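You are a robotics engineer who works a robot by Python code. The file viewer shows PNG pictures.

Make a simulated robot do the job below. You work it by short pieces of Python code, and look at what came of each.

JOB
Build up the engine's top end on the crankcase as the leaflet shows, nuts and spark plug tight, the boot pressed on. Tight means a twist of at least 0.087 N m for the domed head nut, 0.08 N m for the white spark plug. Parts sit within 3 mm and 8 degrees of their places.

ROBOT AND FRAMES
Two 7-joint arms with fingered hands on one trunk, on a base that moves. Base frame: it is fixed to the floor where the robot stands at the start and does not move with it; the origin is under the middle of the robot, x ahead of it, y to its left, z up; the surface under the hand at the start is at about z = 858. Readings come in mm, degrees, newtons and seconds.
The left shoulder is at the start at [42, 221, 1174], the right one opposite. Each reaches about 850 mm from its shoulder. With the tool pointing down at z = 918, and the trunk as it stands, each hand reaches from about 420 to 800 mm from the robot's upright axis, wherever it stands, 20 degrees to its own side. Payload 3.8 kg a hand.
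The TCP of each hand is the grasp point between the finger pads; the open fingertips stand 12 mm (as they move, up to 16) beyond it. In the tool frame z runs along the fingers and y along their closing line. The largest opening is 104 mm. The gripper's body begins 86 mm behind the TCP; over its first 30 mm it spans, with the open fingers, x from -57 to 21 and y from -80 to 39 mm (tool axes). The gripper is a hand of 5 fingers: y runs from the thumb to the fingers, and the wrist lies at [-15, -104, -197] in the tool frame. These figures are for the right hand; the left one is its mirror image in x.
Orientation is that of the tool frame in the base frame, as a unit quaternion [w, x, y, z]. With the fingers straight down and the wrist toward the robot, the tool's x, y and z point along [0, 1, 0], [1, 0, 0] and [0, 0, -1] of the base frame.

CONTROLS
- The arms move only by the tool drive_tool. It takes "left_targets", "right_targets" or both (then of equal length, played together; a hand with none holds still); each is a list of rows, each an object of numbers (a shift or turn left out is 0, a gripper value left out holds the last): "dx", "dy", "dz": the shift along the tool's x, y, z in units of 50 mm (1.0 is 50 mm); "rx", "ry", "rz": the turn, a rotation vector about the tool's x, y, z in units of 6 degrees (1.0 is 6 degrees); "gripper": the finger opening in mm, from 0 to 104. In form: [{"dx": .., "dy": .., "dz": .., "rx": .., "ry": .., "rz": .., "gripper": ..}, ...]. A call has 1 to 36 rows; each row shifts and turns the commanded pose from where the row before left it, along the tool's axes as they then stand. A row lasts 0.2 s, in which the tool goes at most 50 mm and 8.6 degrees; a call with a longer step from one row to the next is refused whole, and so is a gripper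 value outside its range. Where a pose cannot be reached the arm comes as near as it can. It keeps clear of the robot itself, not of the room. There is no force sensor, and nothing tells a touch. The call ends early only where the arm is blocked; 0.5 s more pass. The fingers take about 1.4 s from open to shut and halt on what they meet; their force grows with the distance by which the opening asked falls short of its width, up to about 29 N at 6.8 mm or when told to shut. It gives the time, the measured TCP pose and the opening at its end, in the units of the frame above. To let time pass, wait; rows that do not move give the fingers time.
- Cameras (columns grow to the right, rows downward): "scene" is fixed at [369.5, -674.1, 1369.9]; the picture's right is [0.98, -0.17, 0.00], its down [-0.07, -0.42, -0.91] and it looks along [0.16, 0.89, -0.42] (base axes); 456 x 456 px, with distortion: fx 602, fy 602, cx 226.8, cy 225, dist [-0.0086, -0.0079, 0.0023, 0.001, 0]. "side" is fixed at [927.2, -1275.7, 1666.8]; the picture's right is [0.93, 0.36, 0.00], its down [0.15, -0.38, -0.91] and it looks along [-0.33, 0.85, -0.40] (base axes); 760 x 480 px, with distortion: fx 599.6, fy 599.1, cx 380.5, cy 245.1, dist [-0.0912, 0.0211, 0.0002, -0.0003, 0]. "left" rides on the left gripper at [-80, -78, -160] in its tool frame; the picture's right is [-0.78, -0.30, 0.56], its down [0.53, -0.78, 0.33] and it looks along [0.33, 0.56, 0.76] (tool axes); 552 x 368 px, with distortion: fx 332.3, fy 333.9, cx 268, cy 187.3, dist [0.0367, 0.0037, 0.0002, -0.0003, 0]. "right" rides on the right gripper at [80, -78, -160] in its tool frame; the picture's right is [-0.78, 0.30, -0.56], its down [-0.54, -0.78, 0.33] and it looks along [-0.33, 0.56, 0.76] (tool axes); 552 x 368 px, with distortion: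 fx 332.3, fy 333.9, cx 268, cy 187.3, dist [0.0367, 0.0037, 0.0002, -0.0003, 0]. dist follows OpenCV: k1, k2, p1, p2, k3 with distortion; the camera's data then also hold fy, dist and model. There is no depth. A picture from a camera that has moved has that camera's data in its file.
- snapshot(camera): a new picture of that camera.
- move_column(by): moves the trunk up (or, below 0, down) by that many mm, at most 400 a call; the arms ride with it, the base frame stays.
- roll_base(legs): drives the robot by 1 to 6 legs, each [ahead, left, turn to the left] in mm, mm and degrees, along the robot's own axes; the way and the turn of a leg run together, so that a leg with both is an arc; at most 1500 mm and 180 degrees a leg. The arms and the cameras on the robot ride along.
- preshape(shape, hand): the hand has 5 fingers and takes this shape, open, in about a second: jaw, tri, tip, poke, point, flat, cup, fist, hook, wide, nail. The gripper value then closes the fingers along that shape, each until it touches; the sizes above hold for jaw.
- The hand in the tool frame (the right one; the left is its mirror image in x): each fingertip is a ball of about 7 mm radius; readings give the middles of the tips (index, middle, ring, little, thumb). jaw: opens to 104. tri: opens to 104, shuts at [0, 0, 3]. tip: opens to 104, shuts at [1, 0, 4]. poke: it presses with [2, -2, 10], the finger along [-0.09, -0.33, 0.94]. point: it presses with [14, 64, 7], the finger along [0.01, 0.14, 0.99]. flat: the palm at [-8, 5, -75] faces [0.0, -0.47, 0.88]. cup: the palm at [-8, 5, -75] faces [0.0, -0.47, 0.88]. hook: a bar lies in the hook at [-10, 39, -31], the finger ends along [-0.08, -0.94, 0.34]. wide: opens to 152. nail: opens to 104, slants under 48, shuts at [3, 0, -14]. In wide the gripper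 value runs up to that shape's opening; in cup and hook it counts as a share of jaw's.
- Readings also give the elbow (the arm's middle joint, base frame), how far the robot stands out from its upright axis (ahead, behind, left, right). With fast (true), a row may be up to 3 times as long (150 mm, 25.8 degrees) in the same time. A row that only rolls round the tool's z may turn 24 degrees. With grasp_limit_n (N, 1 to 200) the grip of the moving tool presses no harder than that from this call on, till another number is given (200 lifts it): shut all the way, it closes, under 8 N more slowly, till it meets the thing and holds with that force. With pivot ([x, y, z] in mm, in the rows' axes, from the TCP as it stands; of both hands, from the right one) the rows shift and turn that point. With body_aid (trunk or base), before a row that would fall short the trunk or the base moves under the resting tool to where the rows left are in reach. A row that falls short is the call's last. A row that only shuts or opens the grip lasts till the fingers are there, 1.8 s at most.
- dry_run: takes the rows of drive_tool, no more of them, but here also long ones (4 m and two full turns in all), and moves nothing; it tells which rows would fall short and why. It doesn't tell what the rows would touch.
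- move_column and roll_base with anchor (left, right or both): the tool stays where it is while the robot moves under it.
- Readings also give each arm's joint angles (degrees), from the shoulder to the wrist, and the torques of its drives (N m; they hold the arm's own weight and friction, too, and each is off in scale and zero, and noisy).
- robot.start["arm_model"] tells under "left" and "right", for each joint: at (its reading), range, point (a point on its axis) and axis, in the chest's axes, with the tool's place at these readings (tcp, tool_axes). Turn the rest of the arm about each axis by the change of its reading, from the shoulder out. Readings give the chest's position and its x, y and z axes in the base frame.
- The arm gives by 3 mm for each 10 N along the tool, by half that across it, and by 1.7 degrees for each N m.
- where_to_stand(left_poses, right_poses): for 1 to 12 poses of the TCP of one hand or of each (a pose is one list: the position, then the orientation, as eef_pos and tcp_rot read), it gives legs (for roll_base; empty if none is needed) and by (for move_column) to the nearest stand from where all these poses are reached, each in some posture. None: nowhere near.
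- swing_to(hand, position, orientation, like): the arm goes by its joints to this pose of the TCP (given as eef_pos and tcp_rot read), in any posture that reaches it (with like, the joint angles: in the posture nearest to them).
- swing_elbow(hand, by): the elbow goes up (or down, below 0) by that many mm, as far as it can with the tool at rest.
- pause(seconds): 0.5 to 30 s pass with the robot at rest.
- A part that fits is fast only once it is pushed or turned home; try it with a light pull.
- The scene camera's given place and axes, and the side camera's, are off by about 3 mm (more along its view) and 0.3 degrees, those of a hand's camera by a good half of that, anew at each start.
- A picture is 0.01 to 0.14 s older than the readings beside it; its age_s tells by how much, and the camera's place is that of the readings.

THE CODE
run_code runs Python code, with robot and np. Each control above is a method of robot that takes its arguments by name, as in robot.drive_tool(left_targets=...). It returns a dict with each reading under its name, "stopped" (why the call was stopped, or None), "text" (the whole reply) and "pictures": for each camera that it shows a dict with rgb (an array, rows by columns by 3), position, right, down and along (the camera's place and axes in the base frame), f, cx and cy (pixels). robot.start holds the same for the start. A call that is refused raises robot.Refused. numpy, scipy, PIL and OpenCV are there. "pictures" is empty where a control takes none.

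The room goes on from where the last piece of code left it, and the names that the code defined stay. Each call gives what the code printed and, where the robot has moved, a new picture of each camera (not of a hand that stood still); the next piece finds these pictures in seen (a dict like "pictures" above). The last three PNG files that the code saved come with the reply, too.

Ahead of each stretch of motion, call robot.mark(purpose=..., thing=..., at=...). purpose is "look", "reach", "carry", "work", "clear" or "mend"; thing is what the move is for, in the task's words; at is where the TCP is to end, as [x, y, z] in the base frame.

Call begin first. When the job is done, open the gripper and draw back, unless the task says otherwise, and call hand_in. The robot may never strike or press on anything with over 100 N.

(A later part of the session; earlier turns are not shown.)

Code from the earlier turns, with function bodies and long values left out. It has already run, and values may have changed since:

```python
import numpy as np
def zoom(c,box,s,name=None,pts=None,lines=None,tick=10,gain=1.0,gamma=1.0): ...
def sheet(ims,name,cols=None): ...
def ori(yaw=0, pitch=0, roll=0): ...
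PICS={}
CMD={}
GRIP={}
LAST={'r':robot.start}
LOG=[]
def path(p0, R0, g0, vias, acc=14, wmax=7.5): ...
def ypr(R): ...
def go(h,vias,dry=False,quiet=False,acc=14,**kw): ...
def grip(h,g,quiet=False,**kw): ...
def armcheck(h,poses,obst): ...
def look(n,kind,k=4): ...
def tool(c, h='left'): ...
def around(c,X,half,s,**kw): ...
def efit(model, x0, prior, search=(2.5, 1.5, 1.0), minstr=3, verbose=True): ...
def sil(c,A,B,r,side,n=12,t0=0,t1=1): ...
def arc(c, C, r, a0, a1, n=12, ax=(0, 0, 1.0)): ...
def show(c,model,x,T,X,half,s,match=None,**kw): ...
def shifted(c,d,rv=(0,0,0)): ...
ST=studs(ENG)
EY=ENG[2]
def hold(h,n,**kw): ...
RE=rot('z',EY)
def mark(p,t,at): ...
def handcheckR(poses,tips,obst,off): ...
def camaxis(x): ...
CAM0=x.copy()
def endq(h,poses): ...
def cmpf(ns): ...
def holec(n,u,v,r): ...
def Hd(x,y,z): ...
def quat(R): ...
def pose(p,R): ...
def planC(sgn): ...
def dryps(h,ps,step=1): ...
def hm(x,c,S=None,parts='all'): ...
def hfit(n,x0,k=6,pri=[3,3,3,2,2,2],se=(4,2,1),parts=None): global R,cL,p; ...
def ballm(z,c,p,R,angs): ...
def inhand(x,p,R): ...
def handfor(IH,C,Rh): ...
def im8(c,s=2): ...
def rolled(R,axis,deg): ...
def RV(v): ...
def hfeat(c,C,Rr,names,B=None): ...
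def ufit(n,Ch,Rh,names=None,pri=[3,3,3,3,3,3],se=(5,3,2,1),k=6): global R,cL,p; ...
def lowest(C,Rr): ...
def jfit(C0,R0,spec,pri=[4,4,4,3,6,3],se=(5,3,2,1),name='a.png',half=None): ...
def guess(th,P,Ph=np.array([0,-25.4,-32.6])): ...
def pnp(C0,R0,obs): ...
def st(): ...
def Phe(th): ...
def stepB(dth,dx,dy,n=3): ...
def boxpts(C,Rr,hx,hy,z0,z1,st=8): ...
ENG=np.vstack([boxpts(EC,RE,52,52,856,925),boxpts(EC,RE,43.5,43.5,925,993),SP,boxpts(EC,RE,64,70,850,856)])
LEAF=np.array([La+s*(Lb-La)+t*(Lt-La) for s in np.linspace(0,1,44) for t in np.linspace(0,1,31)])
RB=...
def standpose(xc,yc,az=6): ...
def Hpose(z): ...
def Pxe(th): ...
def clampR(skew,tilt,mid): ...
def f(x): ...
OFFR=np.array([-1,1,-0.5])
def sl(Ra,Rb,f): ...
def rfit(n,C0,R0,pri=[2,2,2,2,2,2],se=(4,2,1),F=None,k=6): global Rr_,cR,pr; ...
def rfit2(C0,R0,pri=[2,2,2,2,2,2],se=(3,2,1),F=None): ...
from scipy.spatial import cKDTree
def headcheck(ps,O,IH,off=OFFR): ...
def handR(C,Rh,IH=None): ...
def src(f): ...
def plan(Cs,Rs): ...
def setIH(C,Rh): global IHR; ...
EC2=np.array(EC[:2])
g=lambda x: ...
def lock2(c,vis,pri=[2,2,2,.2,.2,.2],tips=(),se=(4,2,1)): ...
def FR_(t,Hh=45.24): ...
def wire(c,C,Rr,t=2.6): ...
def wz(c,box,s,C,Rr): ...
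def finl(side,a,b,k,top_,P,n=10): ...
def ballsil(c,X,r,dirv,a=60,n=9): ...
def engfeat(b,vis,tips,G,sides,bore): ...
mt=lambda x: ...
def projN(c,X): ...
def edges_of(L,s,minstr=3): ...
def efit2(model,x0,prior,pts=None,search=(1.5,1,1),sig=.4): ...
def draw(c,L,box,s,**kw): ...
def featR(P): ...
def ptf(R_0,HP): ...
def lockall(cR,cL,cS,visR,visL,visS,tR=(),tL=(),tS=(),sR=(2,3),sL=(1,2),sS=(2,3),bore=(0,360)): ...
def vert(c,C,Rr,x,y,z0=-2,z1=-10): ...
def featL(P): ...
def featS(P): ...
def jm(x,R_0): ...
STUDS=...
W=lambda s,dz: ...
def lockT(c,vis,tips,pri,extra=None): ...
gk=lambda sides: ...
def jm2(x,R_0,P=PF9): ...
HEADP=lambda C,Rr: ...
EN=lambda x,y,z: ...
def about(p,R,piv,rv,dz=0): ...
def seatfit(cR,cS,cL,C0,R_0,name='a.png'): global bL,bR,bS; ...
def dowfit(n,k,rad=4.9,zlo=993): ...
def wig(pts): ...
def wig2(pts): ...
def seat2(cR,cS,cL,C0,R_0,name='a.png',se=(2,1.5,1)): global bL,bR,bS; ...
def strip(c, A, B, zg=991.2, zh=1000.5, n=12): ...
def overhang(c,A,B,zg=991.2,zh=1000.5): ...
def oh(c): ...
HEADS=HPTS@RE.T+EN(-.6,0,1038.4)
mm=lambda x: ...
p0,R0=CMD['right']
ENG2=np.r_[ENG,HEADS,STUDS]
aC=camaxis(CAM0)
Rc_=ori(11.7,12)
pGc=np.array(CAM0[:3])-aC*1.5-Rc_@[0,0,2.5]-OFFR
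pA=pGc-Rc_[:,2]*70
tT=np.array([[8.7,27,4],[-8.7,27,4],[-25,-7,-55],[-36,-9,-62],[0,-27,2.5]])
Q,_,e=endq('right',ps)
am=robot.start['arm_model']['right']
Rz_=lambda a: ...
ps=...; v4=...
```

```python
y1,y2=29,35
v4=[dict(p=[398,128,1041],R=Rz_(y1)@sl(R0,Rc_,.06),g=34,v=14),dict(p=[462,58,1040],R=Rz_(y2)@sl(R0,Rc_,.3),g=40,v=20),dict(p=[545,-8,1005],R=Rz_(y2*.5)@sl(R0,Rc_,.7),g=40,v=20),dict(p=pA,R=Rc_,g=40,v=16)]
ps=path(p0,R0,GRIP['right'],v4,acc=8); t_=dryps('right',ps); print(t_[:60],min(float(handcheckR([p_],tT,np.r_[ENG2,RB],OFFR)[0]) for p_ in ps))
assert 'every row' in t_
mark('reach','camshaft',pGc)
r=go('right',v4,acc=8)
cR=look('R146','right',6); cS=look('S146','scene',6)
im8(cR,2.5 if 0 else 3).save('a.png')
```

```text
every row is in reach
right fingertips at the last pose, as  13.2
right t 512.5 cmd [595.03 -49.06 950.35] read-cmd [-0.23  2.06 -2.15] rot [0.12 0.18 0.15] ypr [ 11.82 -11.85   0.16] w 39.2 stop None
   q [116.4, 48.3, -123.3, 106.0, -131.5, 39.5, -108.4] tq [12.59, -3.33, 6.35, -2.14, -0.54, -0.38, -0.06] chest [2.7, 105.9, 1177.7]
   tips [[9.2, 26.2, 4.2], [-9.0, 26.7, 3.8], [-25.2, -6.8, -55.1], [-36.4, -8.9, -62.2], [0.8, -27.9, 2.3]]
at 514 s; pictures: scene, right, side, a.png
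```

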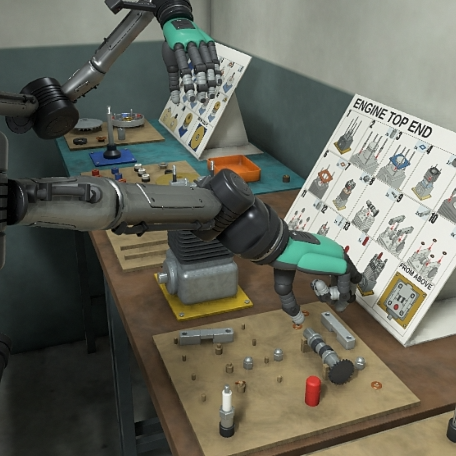

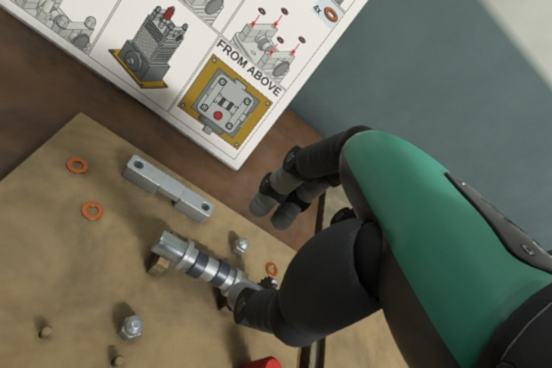

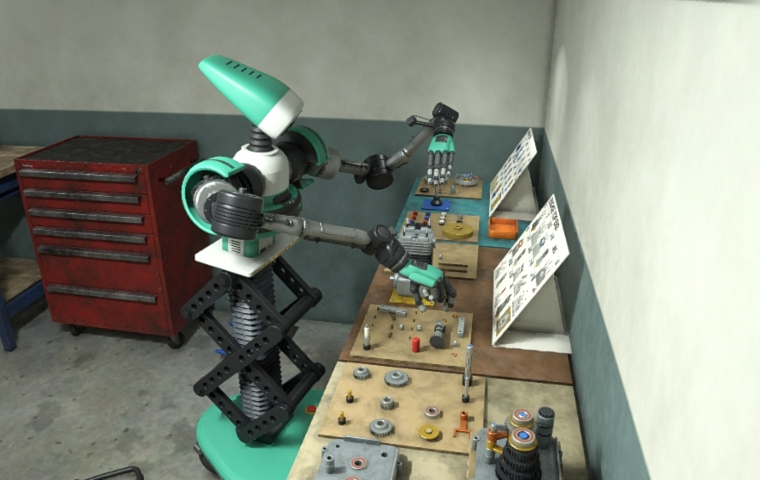

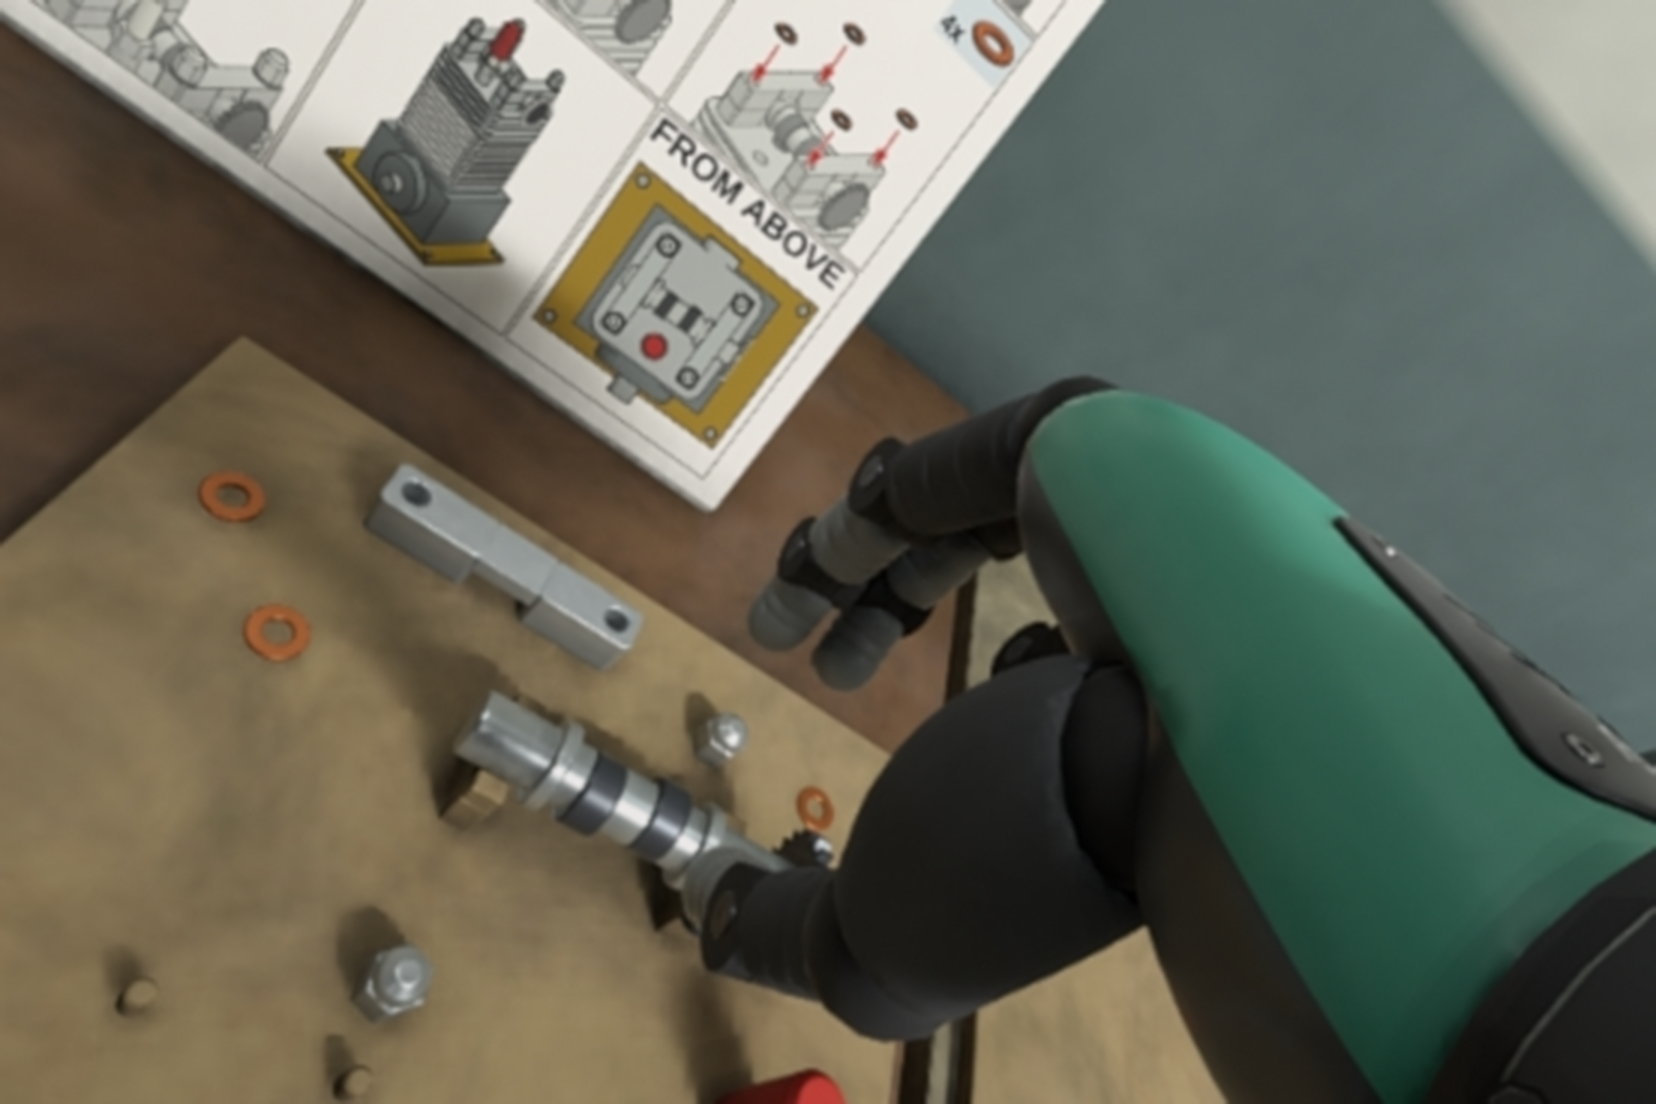

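```python
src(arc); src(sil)
pr,Rr_=tool(PICS['R146'][1],'right'); print('true-cmd',pr-CMD['right'][0])
def camf(c,C,a,P,ys=None,ends=True):
    r,rc,yc,ye,rl,l0,l1=P
    L=[(c,sil(c,C+a*27,C+a*39,r,s,6)) for s in (1,-1)]+[(c,sil(c,C-a*3,C+a*3,r,s,4)) for s in (1,-1)]
    L+=[(c,arc(c,C+a*ye,r,-70,30,8,a))]+[(c,arc(c,C+a*y,rl,-70,30,8,a)) for y in (l0,l1,-l0,-l1)]
    return L
m=lambda x:camf(cR,np.array([x[0],x[1],879]),camaxis([0,0,0,x[2],0]),[x[3],11,22.7,x[4],x[5],x[6],x[7]])
x,T=efit(m,[608.5,-43.5,101.7,7.8,42,8.5,5,13],[3,3,1,.3,1,.5,1,1],search=(4,2,1))
show(cR,m,x,T,[608.5,-43.5,879],60,9,gamma=.8).save('a.png')
```

```text
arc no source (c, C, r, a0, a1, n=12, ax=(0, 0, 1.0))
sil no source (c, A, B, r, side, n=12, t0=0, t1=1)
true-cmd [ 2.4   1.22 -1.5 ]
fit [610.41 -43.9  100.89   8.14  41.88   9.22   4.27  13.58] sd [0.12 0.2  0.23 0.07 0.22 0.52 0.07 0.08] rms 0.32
at 514 s; pictures: a.png
```

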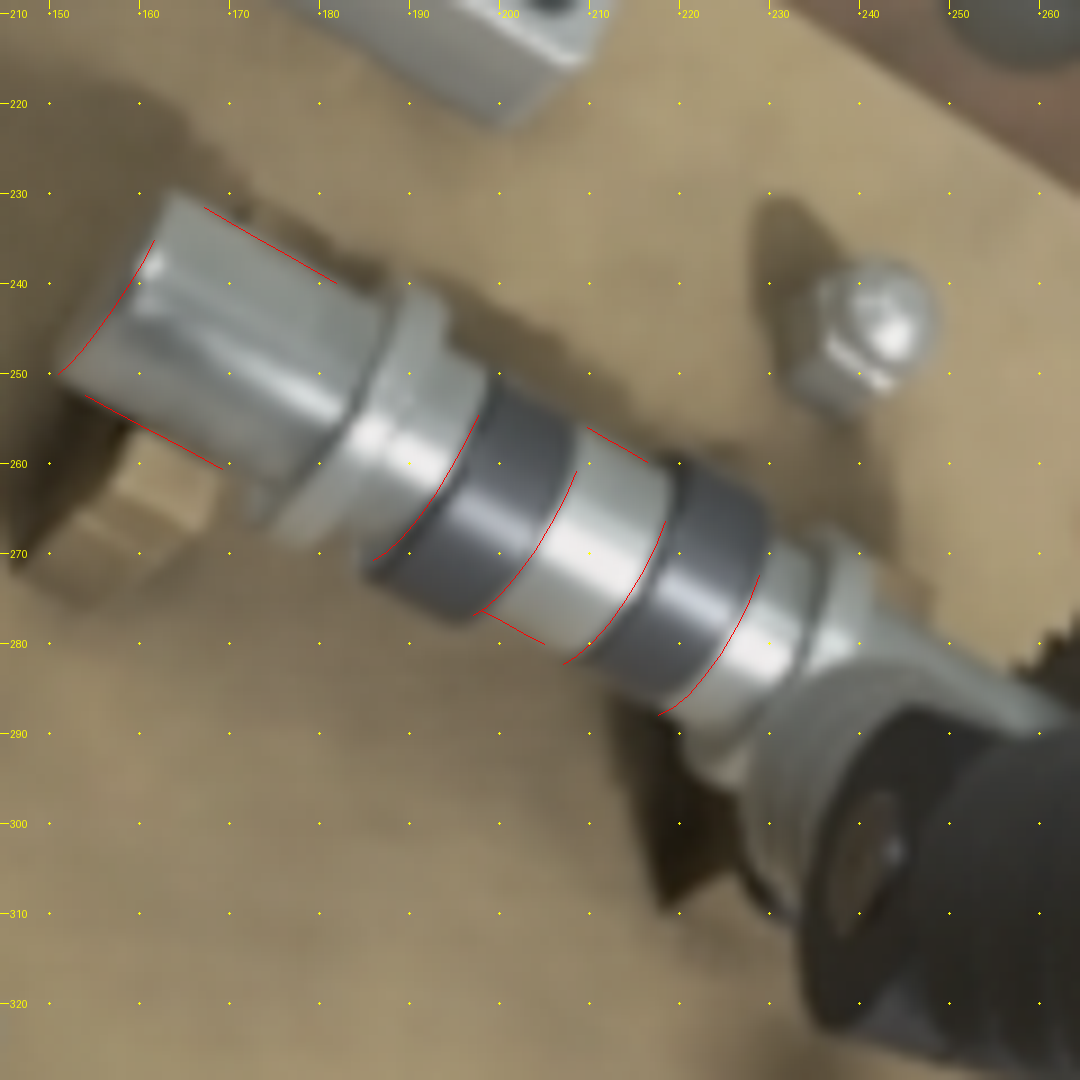

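```python
OFFR=np.array([.3,1.4,-1.])
Rc_=ori(11.3,12); pGc=np.array(CAM0[:3])-aC*1.0-Rc_@[0,0,1.8]-OFFR
mark('reach','camshaft',pGc)
r=go('right',[dict(p=pGc-Rc_[:,2]*22,R=Rc_,g=33,v=16),dict(p=pGc,R=Rc_,g=33,v=7)],acc=8)
cR=look('R147','right',4); cS=look('S147','scene',4)
pr,Rr_=tool(PICS['R147'][1],'right'); print('true-cmd',pr-CMD['right'][0])
m=lambda x:camf(cR,np.array([x[0],x[1],879]),camaxis([0,0,0,x[2],0]),[8.1,11,22.7,41.9,9.2,4.3,13.6])[:7]
x,T=efit(m,[608.5,-43.5,101.7],[3,3,1],search=(5,3,1))
print('cam in tool',Rr_.T@(np.array([x[0],x[1],879])-pr))
sheet([show(cR,m,x,T,[608.5,-43.5,879],85,5,gamma=.8),around(cS,[608.5,-43.5,885],42,10,gamma=.8)],'a.png')
```

```text
right t 516.6 cmd [608.02 -45.98 881.7 ] read-cmd [ 2.28  3.38 -2.4 ] rot [0.33 0.21 0.16] ypr [ 11.38 -11.86   0.37] w 33.8 stop None
   q [105.6, 44.1, -122.0, 98.8, -142.2, 36.3, -101.3] tq [14.01, -1.77, 5.94, -1.36, -0.46, -0.15, -0.08] chest [2.7, 105.9, 1177.7]
   tips [[9.8, 24.0, 4.2], [-9.4, 23.8, 3.4], [-25.2, -6.8, -55.1], [-36.2, -8.2, -62.3], [-0.4, -24.9, 2.7]]
true-cmd [ 2.08  0.76 -1.37]
fit [608.21 -44.51 100.67] sd [0.1  0.06 0.2 ] rms 0.32
cam in tool [ 1.07 -1.94  0.96]
at 518 s; pictures: scene, right, side, a.png
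```

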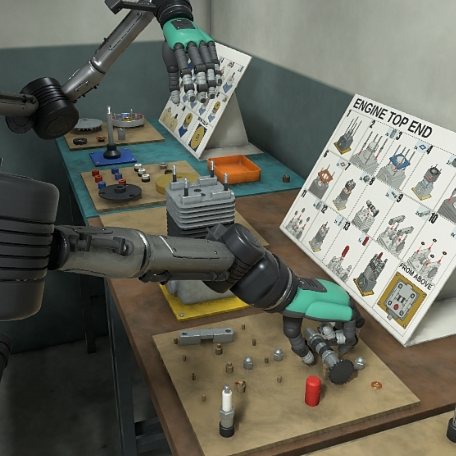

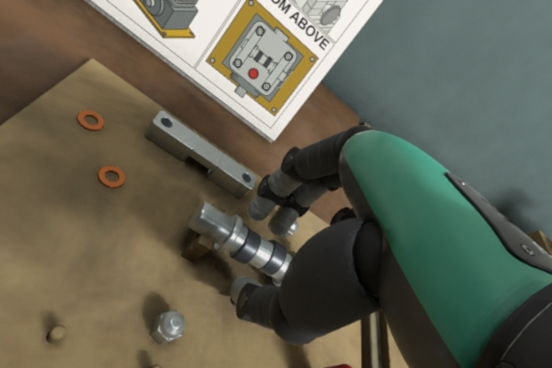

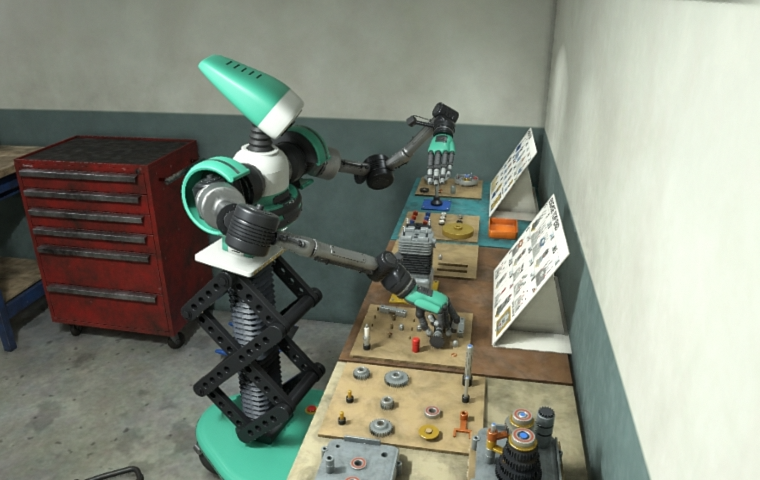

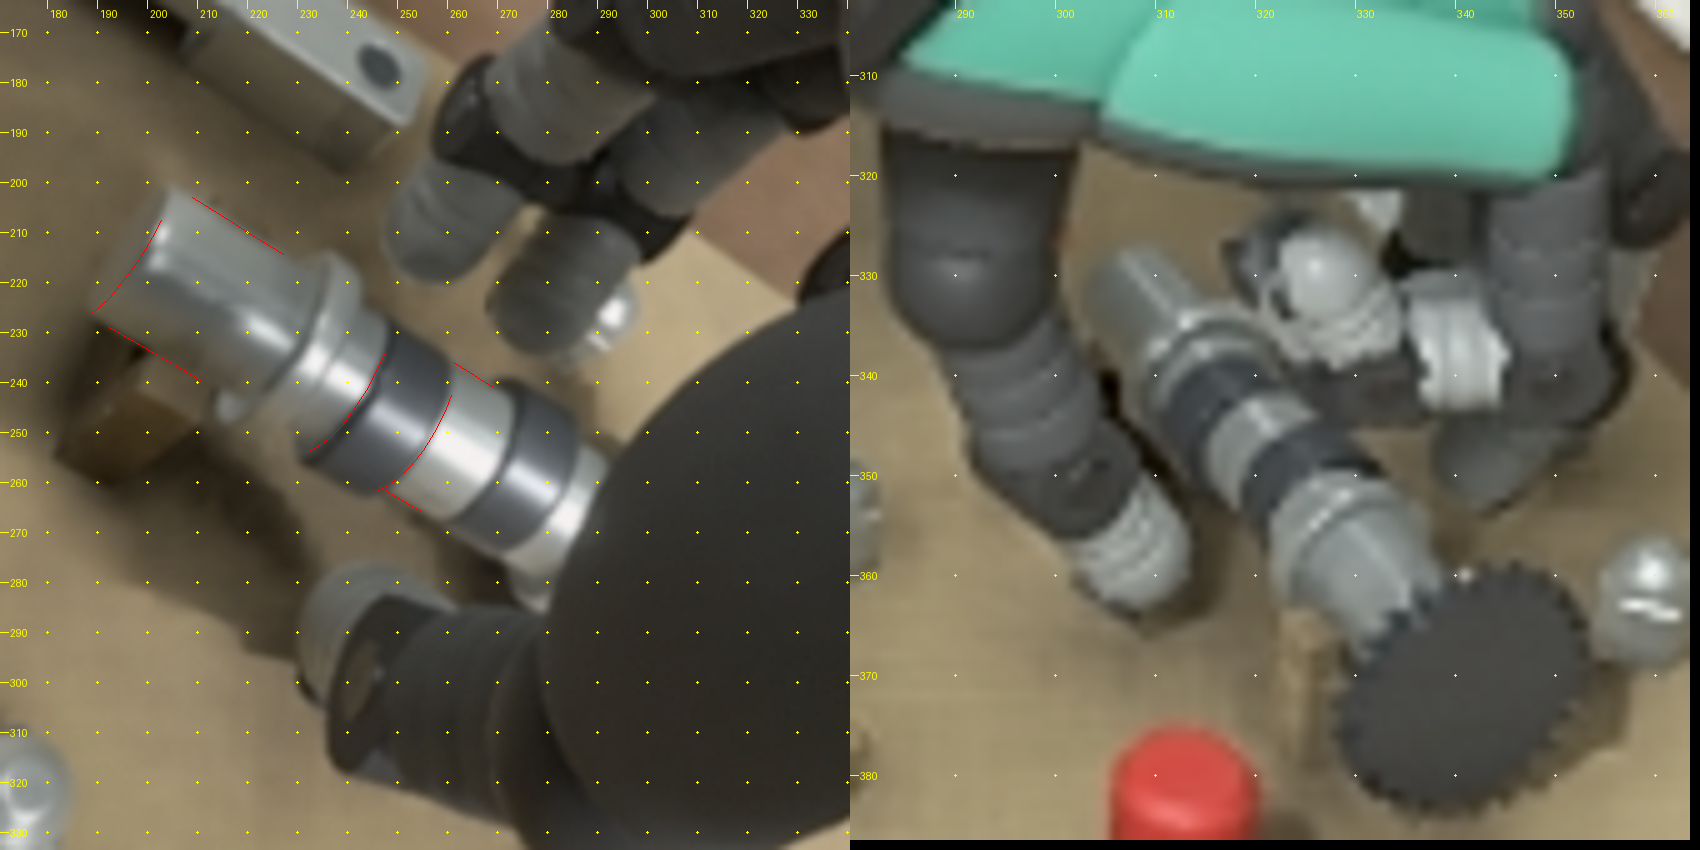

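```python
pG2=pGc+Rc_@[0,-1.7,-1.0]
r=go('right',[dict(p=pG2,R=Rc_,g=22,v=1.5)],acc=8,grasp_limit_n=12)
r=grip('right',5)
r=hold('right',3)
mark('carry','camshaft',pG2+[0,0,16])
r=go('right',[dict(p=pG2+[0,0,16],R=Rc_,v=3.5)],acc=2)
cR=look('R148','right',4); cS=look('S148','scene',4)
sheet([zoom(cR,(170,160,340,330),5,gamma=.8),around(cS,[608.5,-43.5,890],42,10,gamma=.8)],'a.png')
```

```text
right t 521.4 cmd [606.19 -46.35 882.32] read-cmd [ 2.01  2.85 -1.62] rot [ 0.27  0.12 -0.01] ypr [ 11.23 -11.94   0.3 ] w 22.5 stop None
   q [105.7, 44.4, -122.0, 99.2, -142.2, 36.4, -101.3] tq [13.49, -1.93, 6.11, -1.51, -0.45, -0.2, -0.09] chest [2.7, 105.8, 1177.7]
   tips [[9.2, 18.0, 4.5], [-9.4, 18.2, 4.3], [-24.5, -6.9, -56.6], [-37.3, -8.2, -61.8], [-0.3, -18.1, 3.3]]
right t 522.8 cmd [606.19 -46.35 882.32] read-cmd [ 3.91  1.75 -1.72] rot [0.15 0.35 0.14] ypr [ 11.4  -11.69   0.22] w 14.1 stop None
   q [105.7, 44.4, -122.0, 99.1, -142.3, 36.4, -101.3] tq [14.21, -2.22, 6.4, -1.76, -0.52, -0.23, -0.07] chest [2.9, 105.8, 1177.7]
   tips [[9.0, 12.8, 4.4], [-9.6, 15.1, 3.8], [-25.0, -7.6, -60.3], [-34.8, -7.8, -65.9], [-0.1, -13.3, 2.3]]
right t 523.8 cmd [606.19 -46.35 882.32] read-cmd [ 3.91  1.75 -1.62] rot [0.24 0.28 0.15] ypr [ 11.39 -11.77   0.29] w 14.0 stop None
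   q [105.7, 44.4, -122.0, 99.1, -142.3, 36.4, -101.3] tq [14.52, -1.98, 6.87, -2.19, -0.53, -0.16, -0.08] chest [2.9, 105.9, 1177.7]
   tips [[9.0, 12.8, 4.4], [-9.6, 15.1, 3.8], [-25.4, -5.8, -64.4], [-37.4, -5.4, -69.9], [-0.1, -13.3, 2.3]]
right t 525.4 cmd [606.19 -46.35 898.32] read-cmd [ 2.51  2.65 -1.02] rot [ 0.26  0.28 -0.01] ypr [ 11.23 -11.78   0.31] w 14.1 stop None
   q [107.9, 45.0, -121.9, 100.4, -139.4, 37.3, -103.2] tq [15.17, -2.41, 7.12, -1.64, -0.6, -0.25, -0.07] chest [3.0, 105.8, 1177.7]
   tips [[8.1, 11.7, 4.0], [-8.8, 14.0, 4.2], [-25.0, -5.2, -64.9], [-37.0, -5.0, -70.6], [-0.1, -13.3, 2.3]]
at 527 s; pictures: scene, right, side, a.png
```

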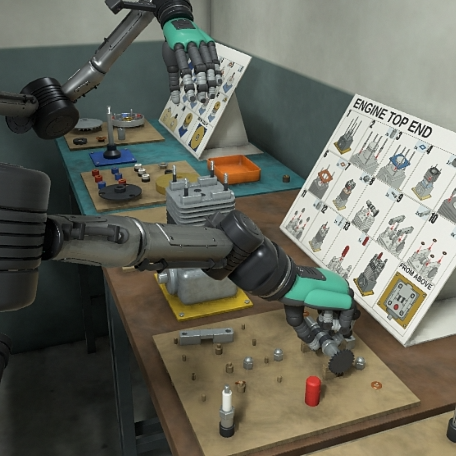

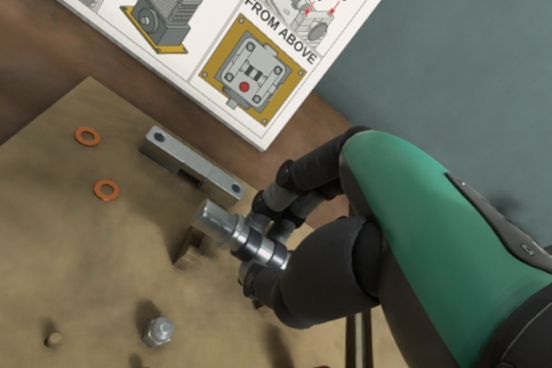

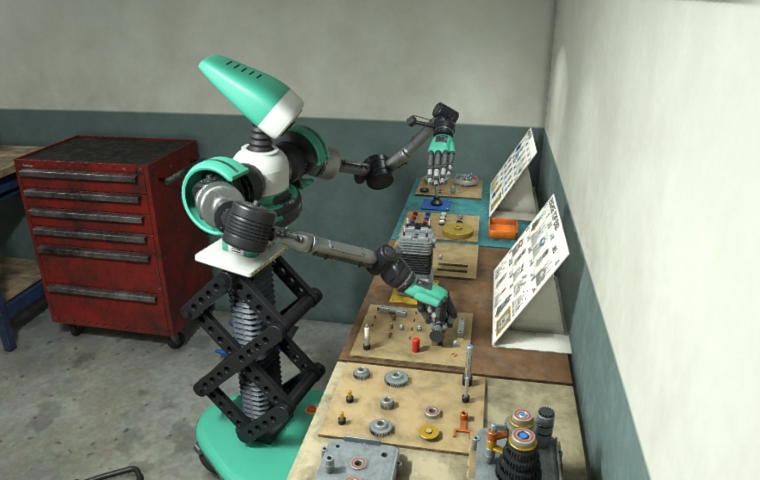

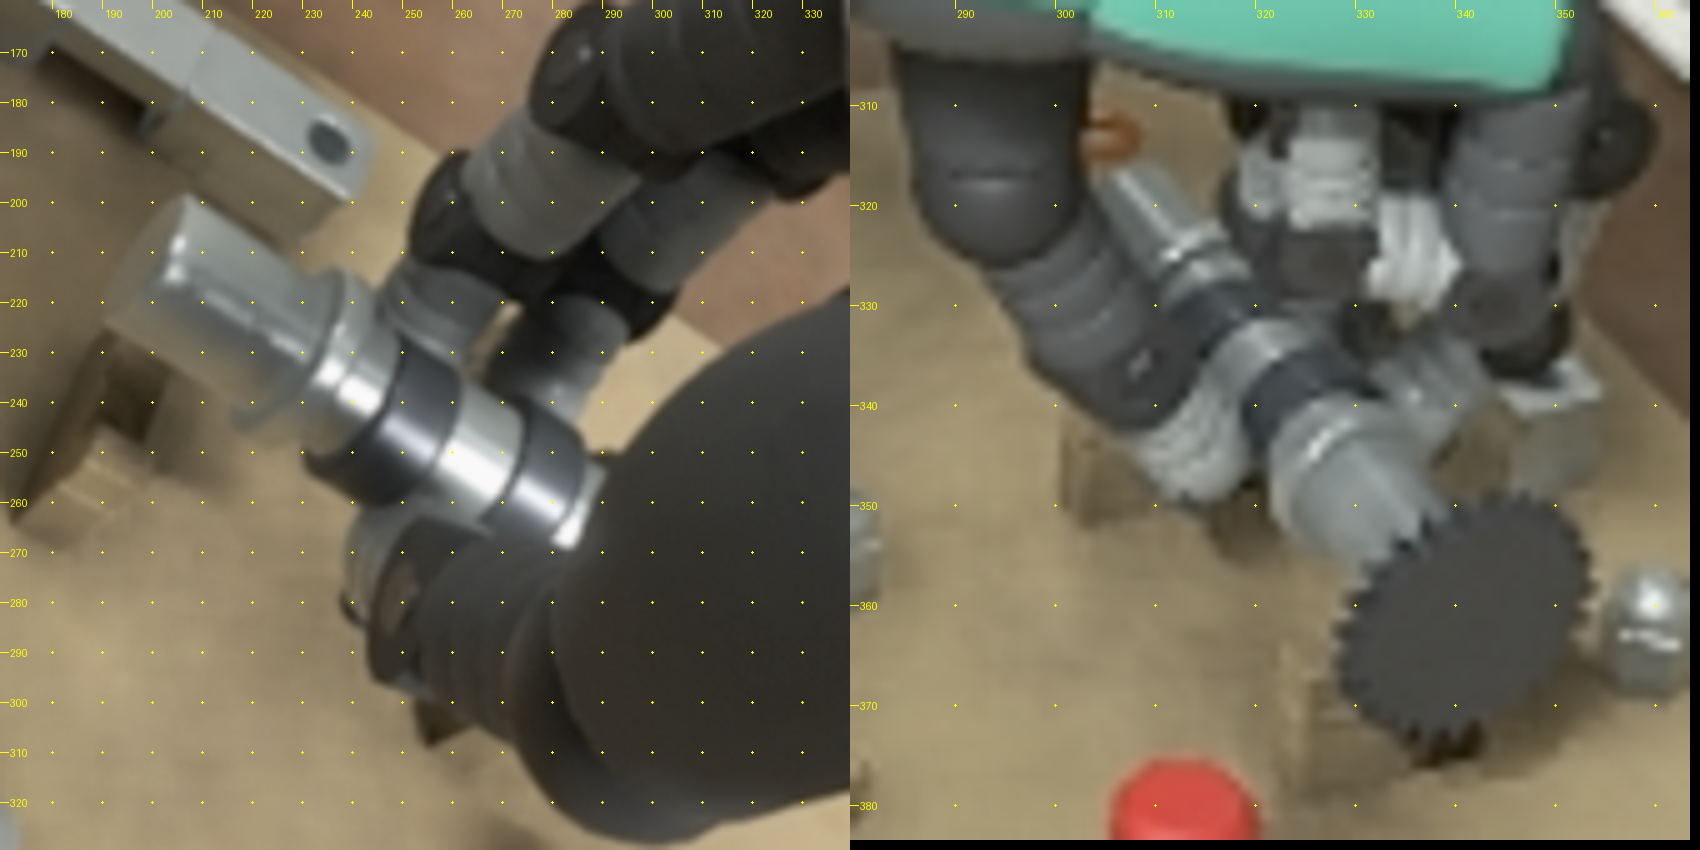

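```python
p0,R0=CMD['right']; Rp=ori(EY,12)
OFFR=np.array([0.,1.4,-.7])
tC=np.array([1.,0,1.5])
pP_=EN(-.9,-.4,1038.3)-Rp@tC-OFFR; pHov=pP_+[0,0,34]
v5=[dict(p=p0+[-4,4,50],R=R0,v=16),dict(p=[555,45,1075],R=Rp,v=24),dict(p=pP_+[8,-35,66],R=Rp,v=20),dict(p=pHov,R=Rp,v=10)]
ps=path(p0,R0,5,v5,acc=4); print(len(ps))
tipsC=np.array(LAST['r']['right_fingertips'])
CAMP=np.array([[y,r_*np.cos(a),r_*np.sin(a)] for y,r_ in [(42,8),(30,8),(21,11),(0,9),(-21,11),(-35,8),(-46.5,19.5),(-51,19.5)] for a in np.linspace(0,6.28,16)])+tC
def partcheck(ps,P,O,off):
    t=cKDTree(O); return [round(float(t.query(P@R_.T+p_+off)[0].min())) for p_,R_,_ in ps]
print([float(handcheckR([p_],tipsC,ENG2,OFFR)[0]) for p_ in ps],partcheck(ps,CAMP,ENG2,OFFR)); armcheck('right',ps,np.r_[ENG2,LEAF])
print(handcheckR([(pP_,Rp,0)],tipsC,np.r_[STUDS],OFFR),handcheckR([(pP_,Rp,0)],tipsC,HEADS,OFFR))
t_=dryps('right',ps); print(t_[:200])
```

```text
25
[169.1, 170.3, 172.7, 175.3, 170.9, 163.9, 154.0, 143.7, 131.7, 119.4, 107.8, 97.4, 86.7, 70.0, 54.2, 41.1, 33.6, 32.5, 29.9, 25.9, 22.1, 19.3, 18.3, 18.4, 19.1] [139, 140, 143, 147, 146, 140, 132, 117, 103, 89, 77, 68, 56, 40, 27, 23, 28, 33, 36, 35, 32, 26, 22, 20, 17]
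{'fore': 170, 'wrist': 106, 'cam': 90, 'upper': 379} q [ 129.   18. -107.  113. -114.   69.  -87.] e 0.0
(np.float64(10.2), 0, 4, array([ 511.,  159., 1062.])) (np.float64(1.2), 0, 19, array([ 437.,  169., 1038.]))
every row is in reach
right fingertips at the last pose, as now bent (base frame): [[485.0, 191.0, 1073.0], [490.0, 173.0, 1073.0], [462.0, 151.0, 1137.0], [462.0, 139.0, 1141.0], [462.0, 177.0, 1069.
at 529 s; pictures: scene, side
```

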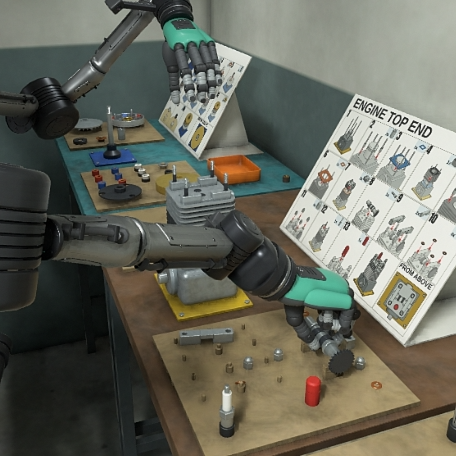

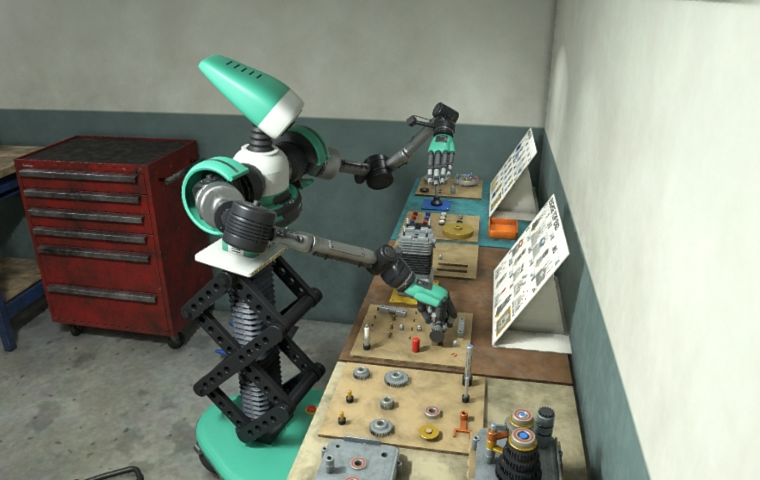

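```python
mark('carry','camshaft',pP_)
r=go('right',v5,acc=4)
cR=look('R149','right',6); cS=look('S149','scene',6); cL=look('L149','left',6)
sheet([zoom(cR,(140,160,340,360),4.4,gamma=.8),around(cS,[*EC2,1055],44,10,gamma=.8)],'a.png')
around(cL,[*EC2,1055],60,8,gamma=.8).save('b.png')
```

```text
right t 534.4 cmd [ 473.34  177.34 1074.47] read-cmd [ 2.26  0.86 -0.57] rot [0.23 0.2  0.03] ypr [ 10.74 -11.85   0.27] w 13.1 stop None
   q [129.8, 17.9, -107.7, 112.5, -113.7, 67.3, -86.9] tq [11.97, 0.63, 5.93, -4.61, -1.08, 0.06, -0.04] chest [3.4, 106.8, 1180.1]
   tips [[8.5, 12.6, 2.5], [-8.8, 14.0, 4.2], [-25.5, -4.0, -64.5], [-37.0, -5.0, -70.6], [0.2, -13.9, 2.9]]
at 537 s; pictures: scene, right, side, a.png, b.png
```

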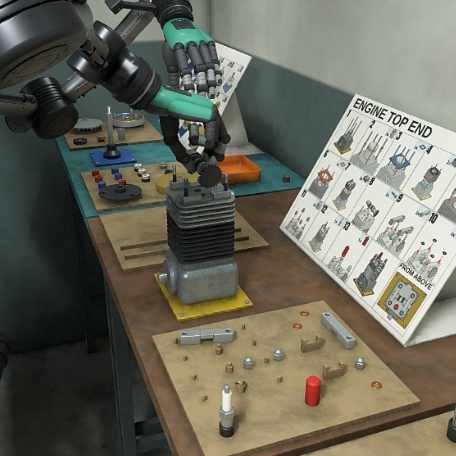

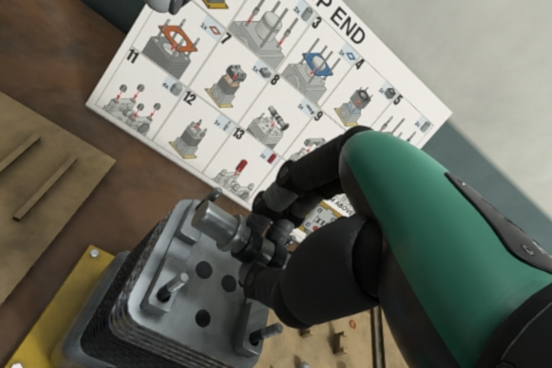

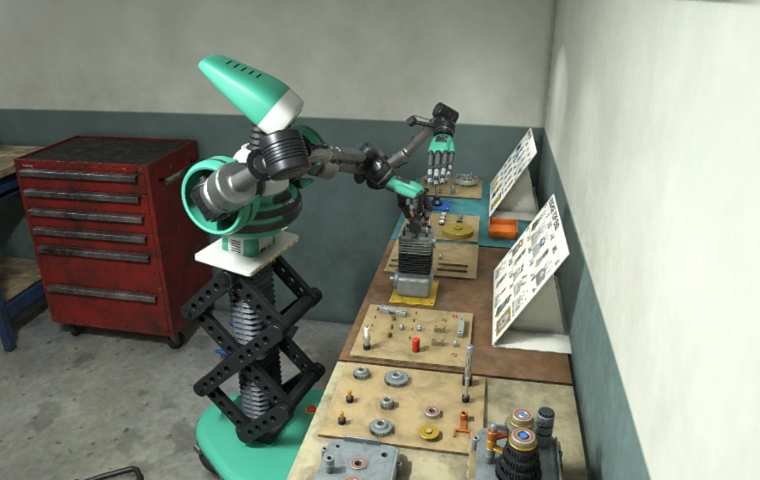

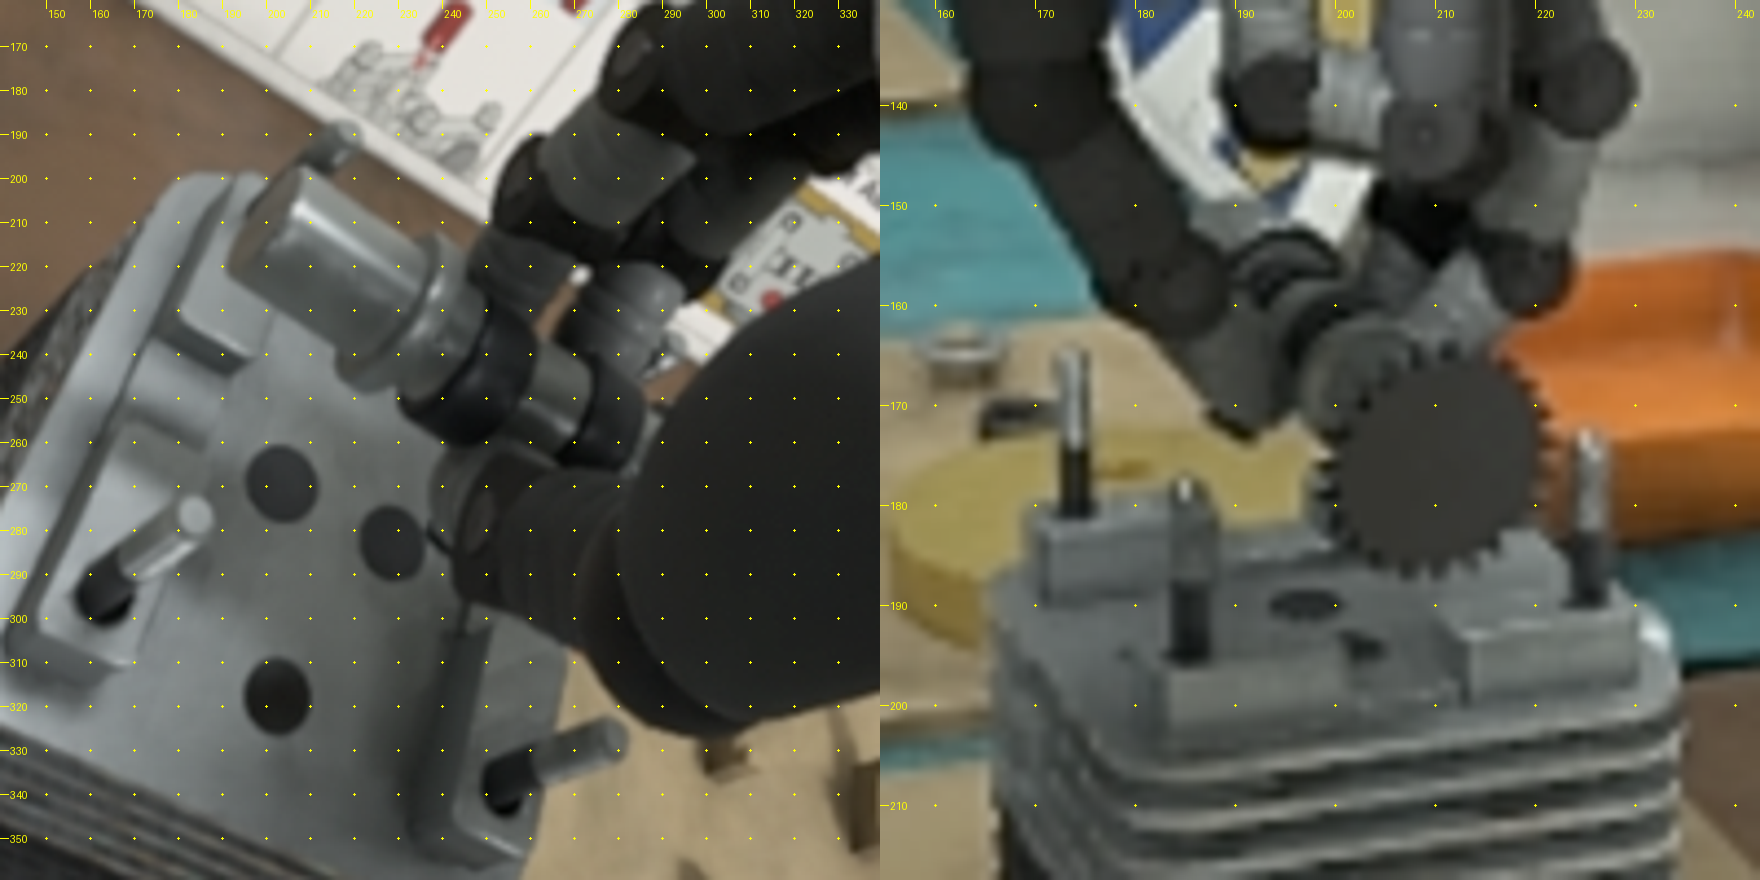

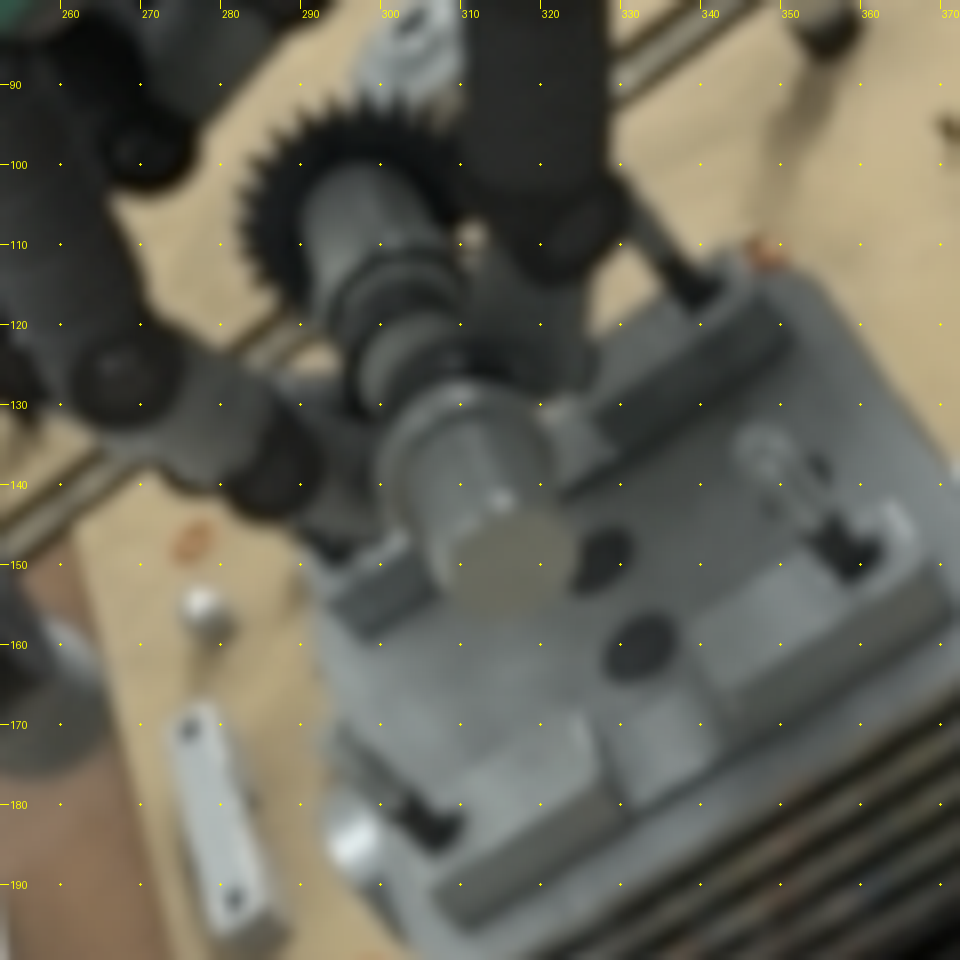

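```python
HC=EN(-.9,-.4,1038.3)
def lockH(c,names,vis={},pri=[2,2,2,.12,.12,.12],se=(4,2,1)):
    def m(x):
        b=shifted(c,x[:3],x[3:6]); return hfeat(b,HC,RE,names)+[(b,sil(b,[*ST[k],z0],[*ST[k],z1],2.75,sd,6)) for k,(z0,z1) in vis.items() for sd in(1,-1)]
    x=efit2(m,np.zeros(6),pri,search=se); b=shifted(c,x[:3],x[3:6]); L=[(b,l[1]) for l in m(x)]; return b,L
bR,LR=lockH(cR,['tVL','tVR','tP',((-36,38.3),(-12,38.3),-12,6),((-38,25),(-38,37),-12,4)],dict(NL=(1040,1048),NR=(1040,1060)))
bL,LL=lockH(cL,['tVL',((-34,38.3),(-12,38.3),0,6),((12,38.3),(34,38.3),0,6),((-34,-23.6),(-12,-23.6),-12,6),((-30,45.1),(30,45.1),-14.5,8)],dict(NL=(1040,1048),NR=(1041,1048),FL=(1040,1048)))
bS=shifted(cS,[-.15,-1.48,.63])
def camm(x):
    C=x[:3]; a=camaxis(x); r,rc,rs,ys=x[5:9]
    L=camf(bR,C,a,[r,11,22.7,41.9,9.,4.3,13.6]); L=L[:2]+L[4:]+[(bR,arc(bR,C+a*22.7,rc,-90,-50,5,a)),(bR,arc(bR,C+a*22.7,rc,50,90,5,a))]
    L+=[(bL,arc(bL,C+a*41.9,r,0,360,20,a)),(bL,arc(bL,C+a*19.5,rc,-80,80,12,a)),(bS,arc(bS,C-a*ys,rs,60,300,40,a))]
    return L
x0=[*(CMD['right'][0]+OFFR+Rp@tC),EY+90,0,8,11,18.6,49.5]
x=efit2(camm,x0,[3,3,3,2,2,.2,.5,.7,1],search=(3,2,1.5)); XC=x
print('offset in engine',((x[:3]-HC)@RE).round(2),'az',x[3]-EY-90,'el',x[4])
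L=camm(x); sheet([draw(bR,L+LR,(140,180,300,360),5,gamma=.7),draw(bL,L+LL,(270,85,380,200),7.8,gamma=.7)],'a.png'); draw(bS,L,(170,145,240,205),10).save('b.png')
```

```text
fit [-1.23 -0.63  0.99  0.02 -0.02  0.15] sd [0.47 0.46 0.66 0.11 0.12 0.15]
 line res [-0.18, -0.06, -0.04, -0.36, -0.32, -0.12, 0.64, -0.39, 0.21]
fit [ 1.32  0.78  1.83 -0.06 -0.01  0.06] sd [0.79 0.91 1.09 0.13 0.12 0.12]
 line res [0.09, -0.04, 0.06, 0.44, -0.16, 0.16, -0.21, 0.26, -0.39, 0.32, -0.2]
fit [ 473.4   178.23 1071.31   99.91   -1.15    7.94   11.1    18.57   49.5 ] sd [0.36 0.23 0.41 0.52 0.63 0.14 0.15 0.38 0.94]
 line res [0.04, None, -0.06, -0.01, -0.08, -0.22, 0.52, 0.01, 0.16, -0.06, -0.44, -0.0]
offset in engine [-0.35 -1.51 33.01] az -0.8671448950831149 el -1.15200359733606
at 537 s; pictures: a.png, b.png
```

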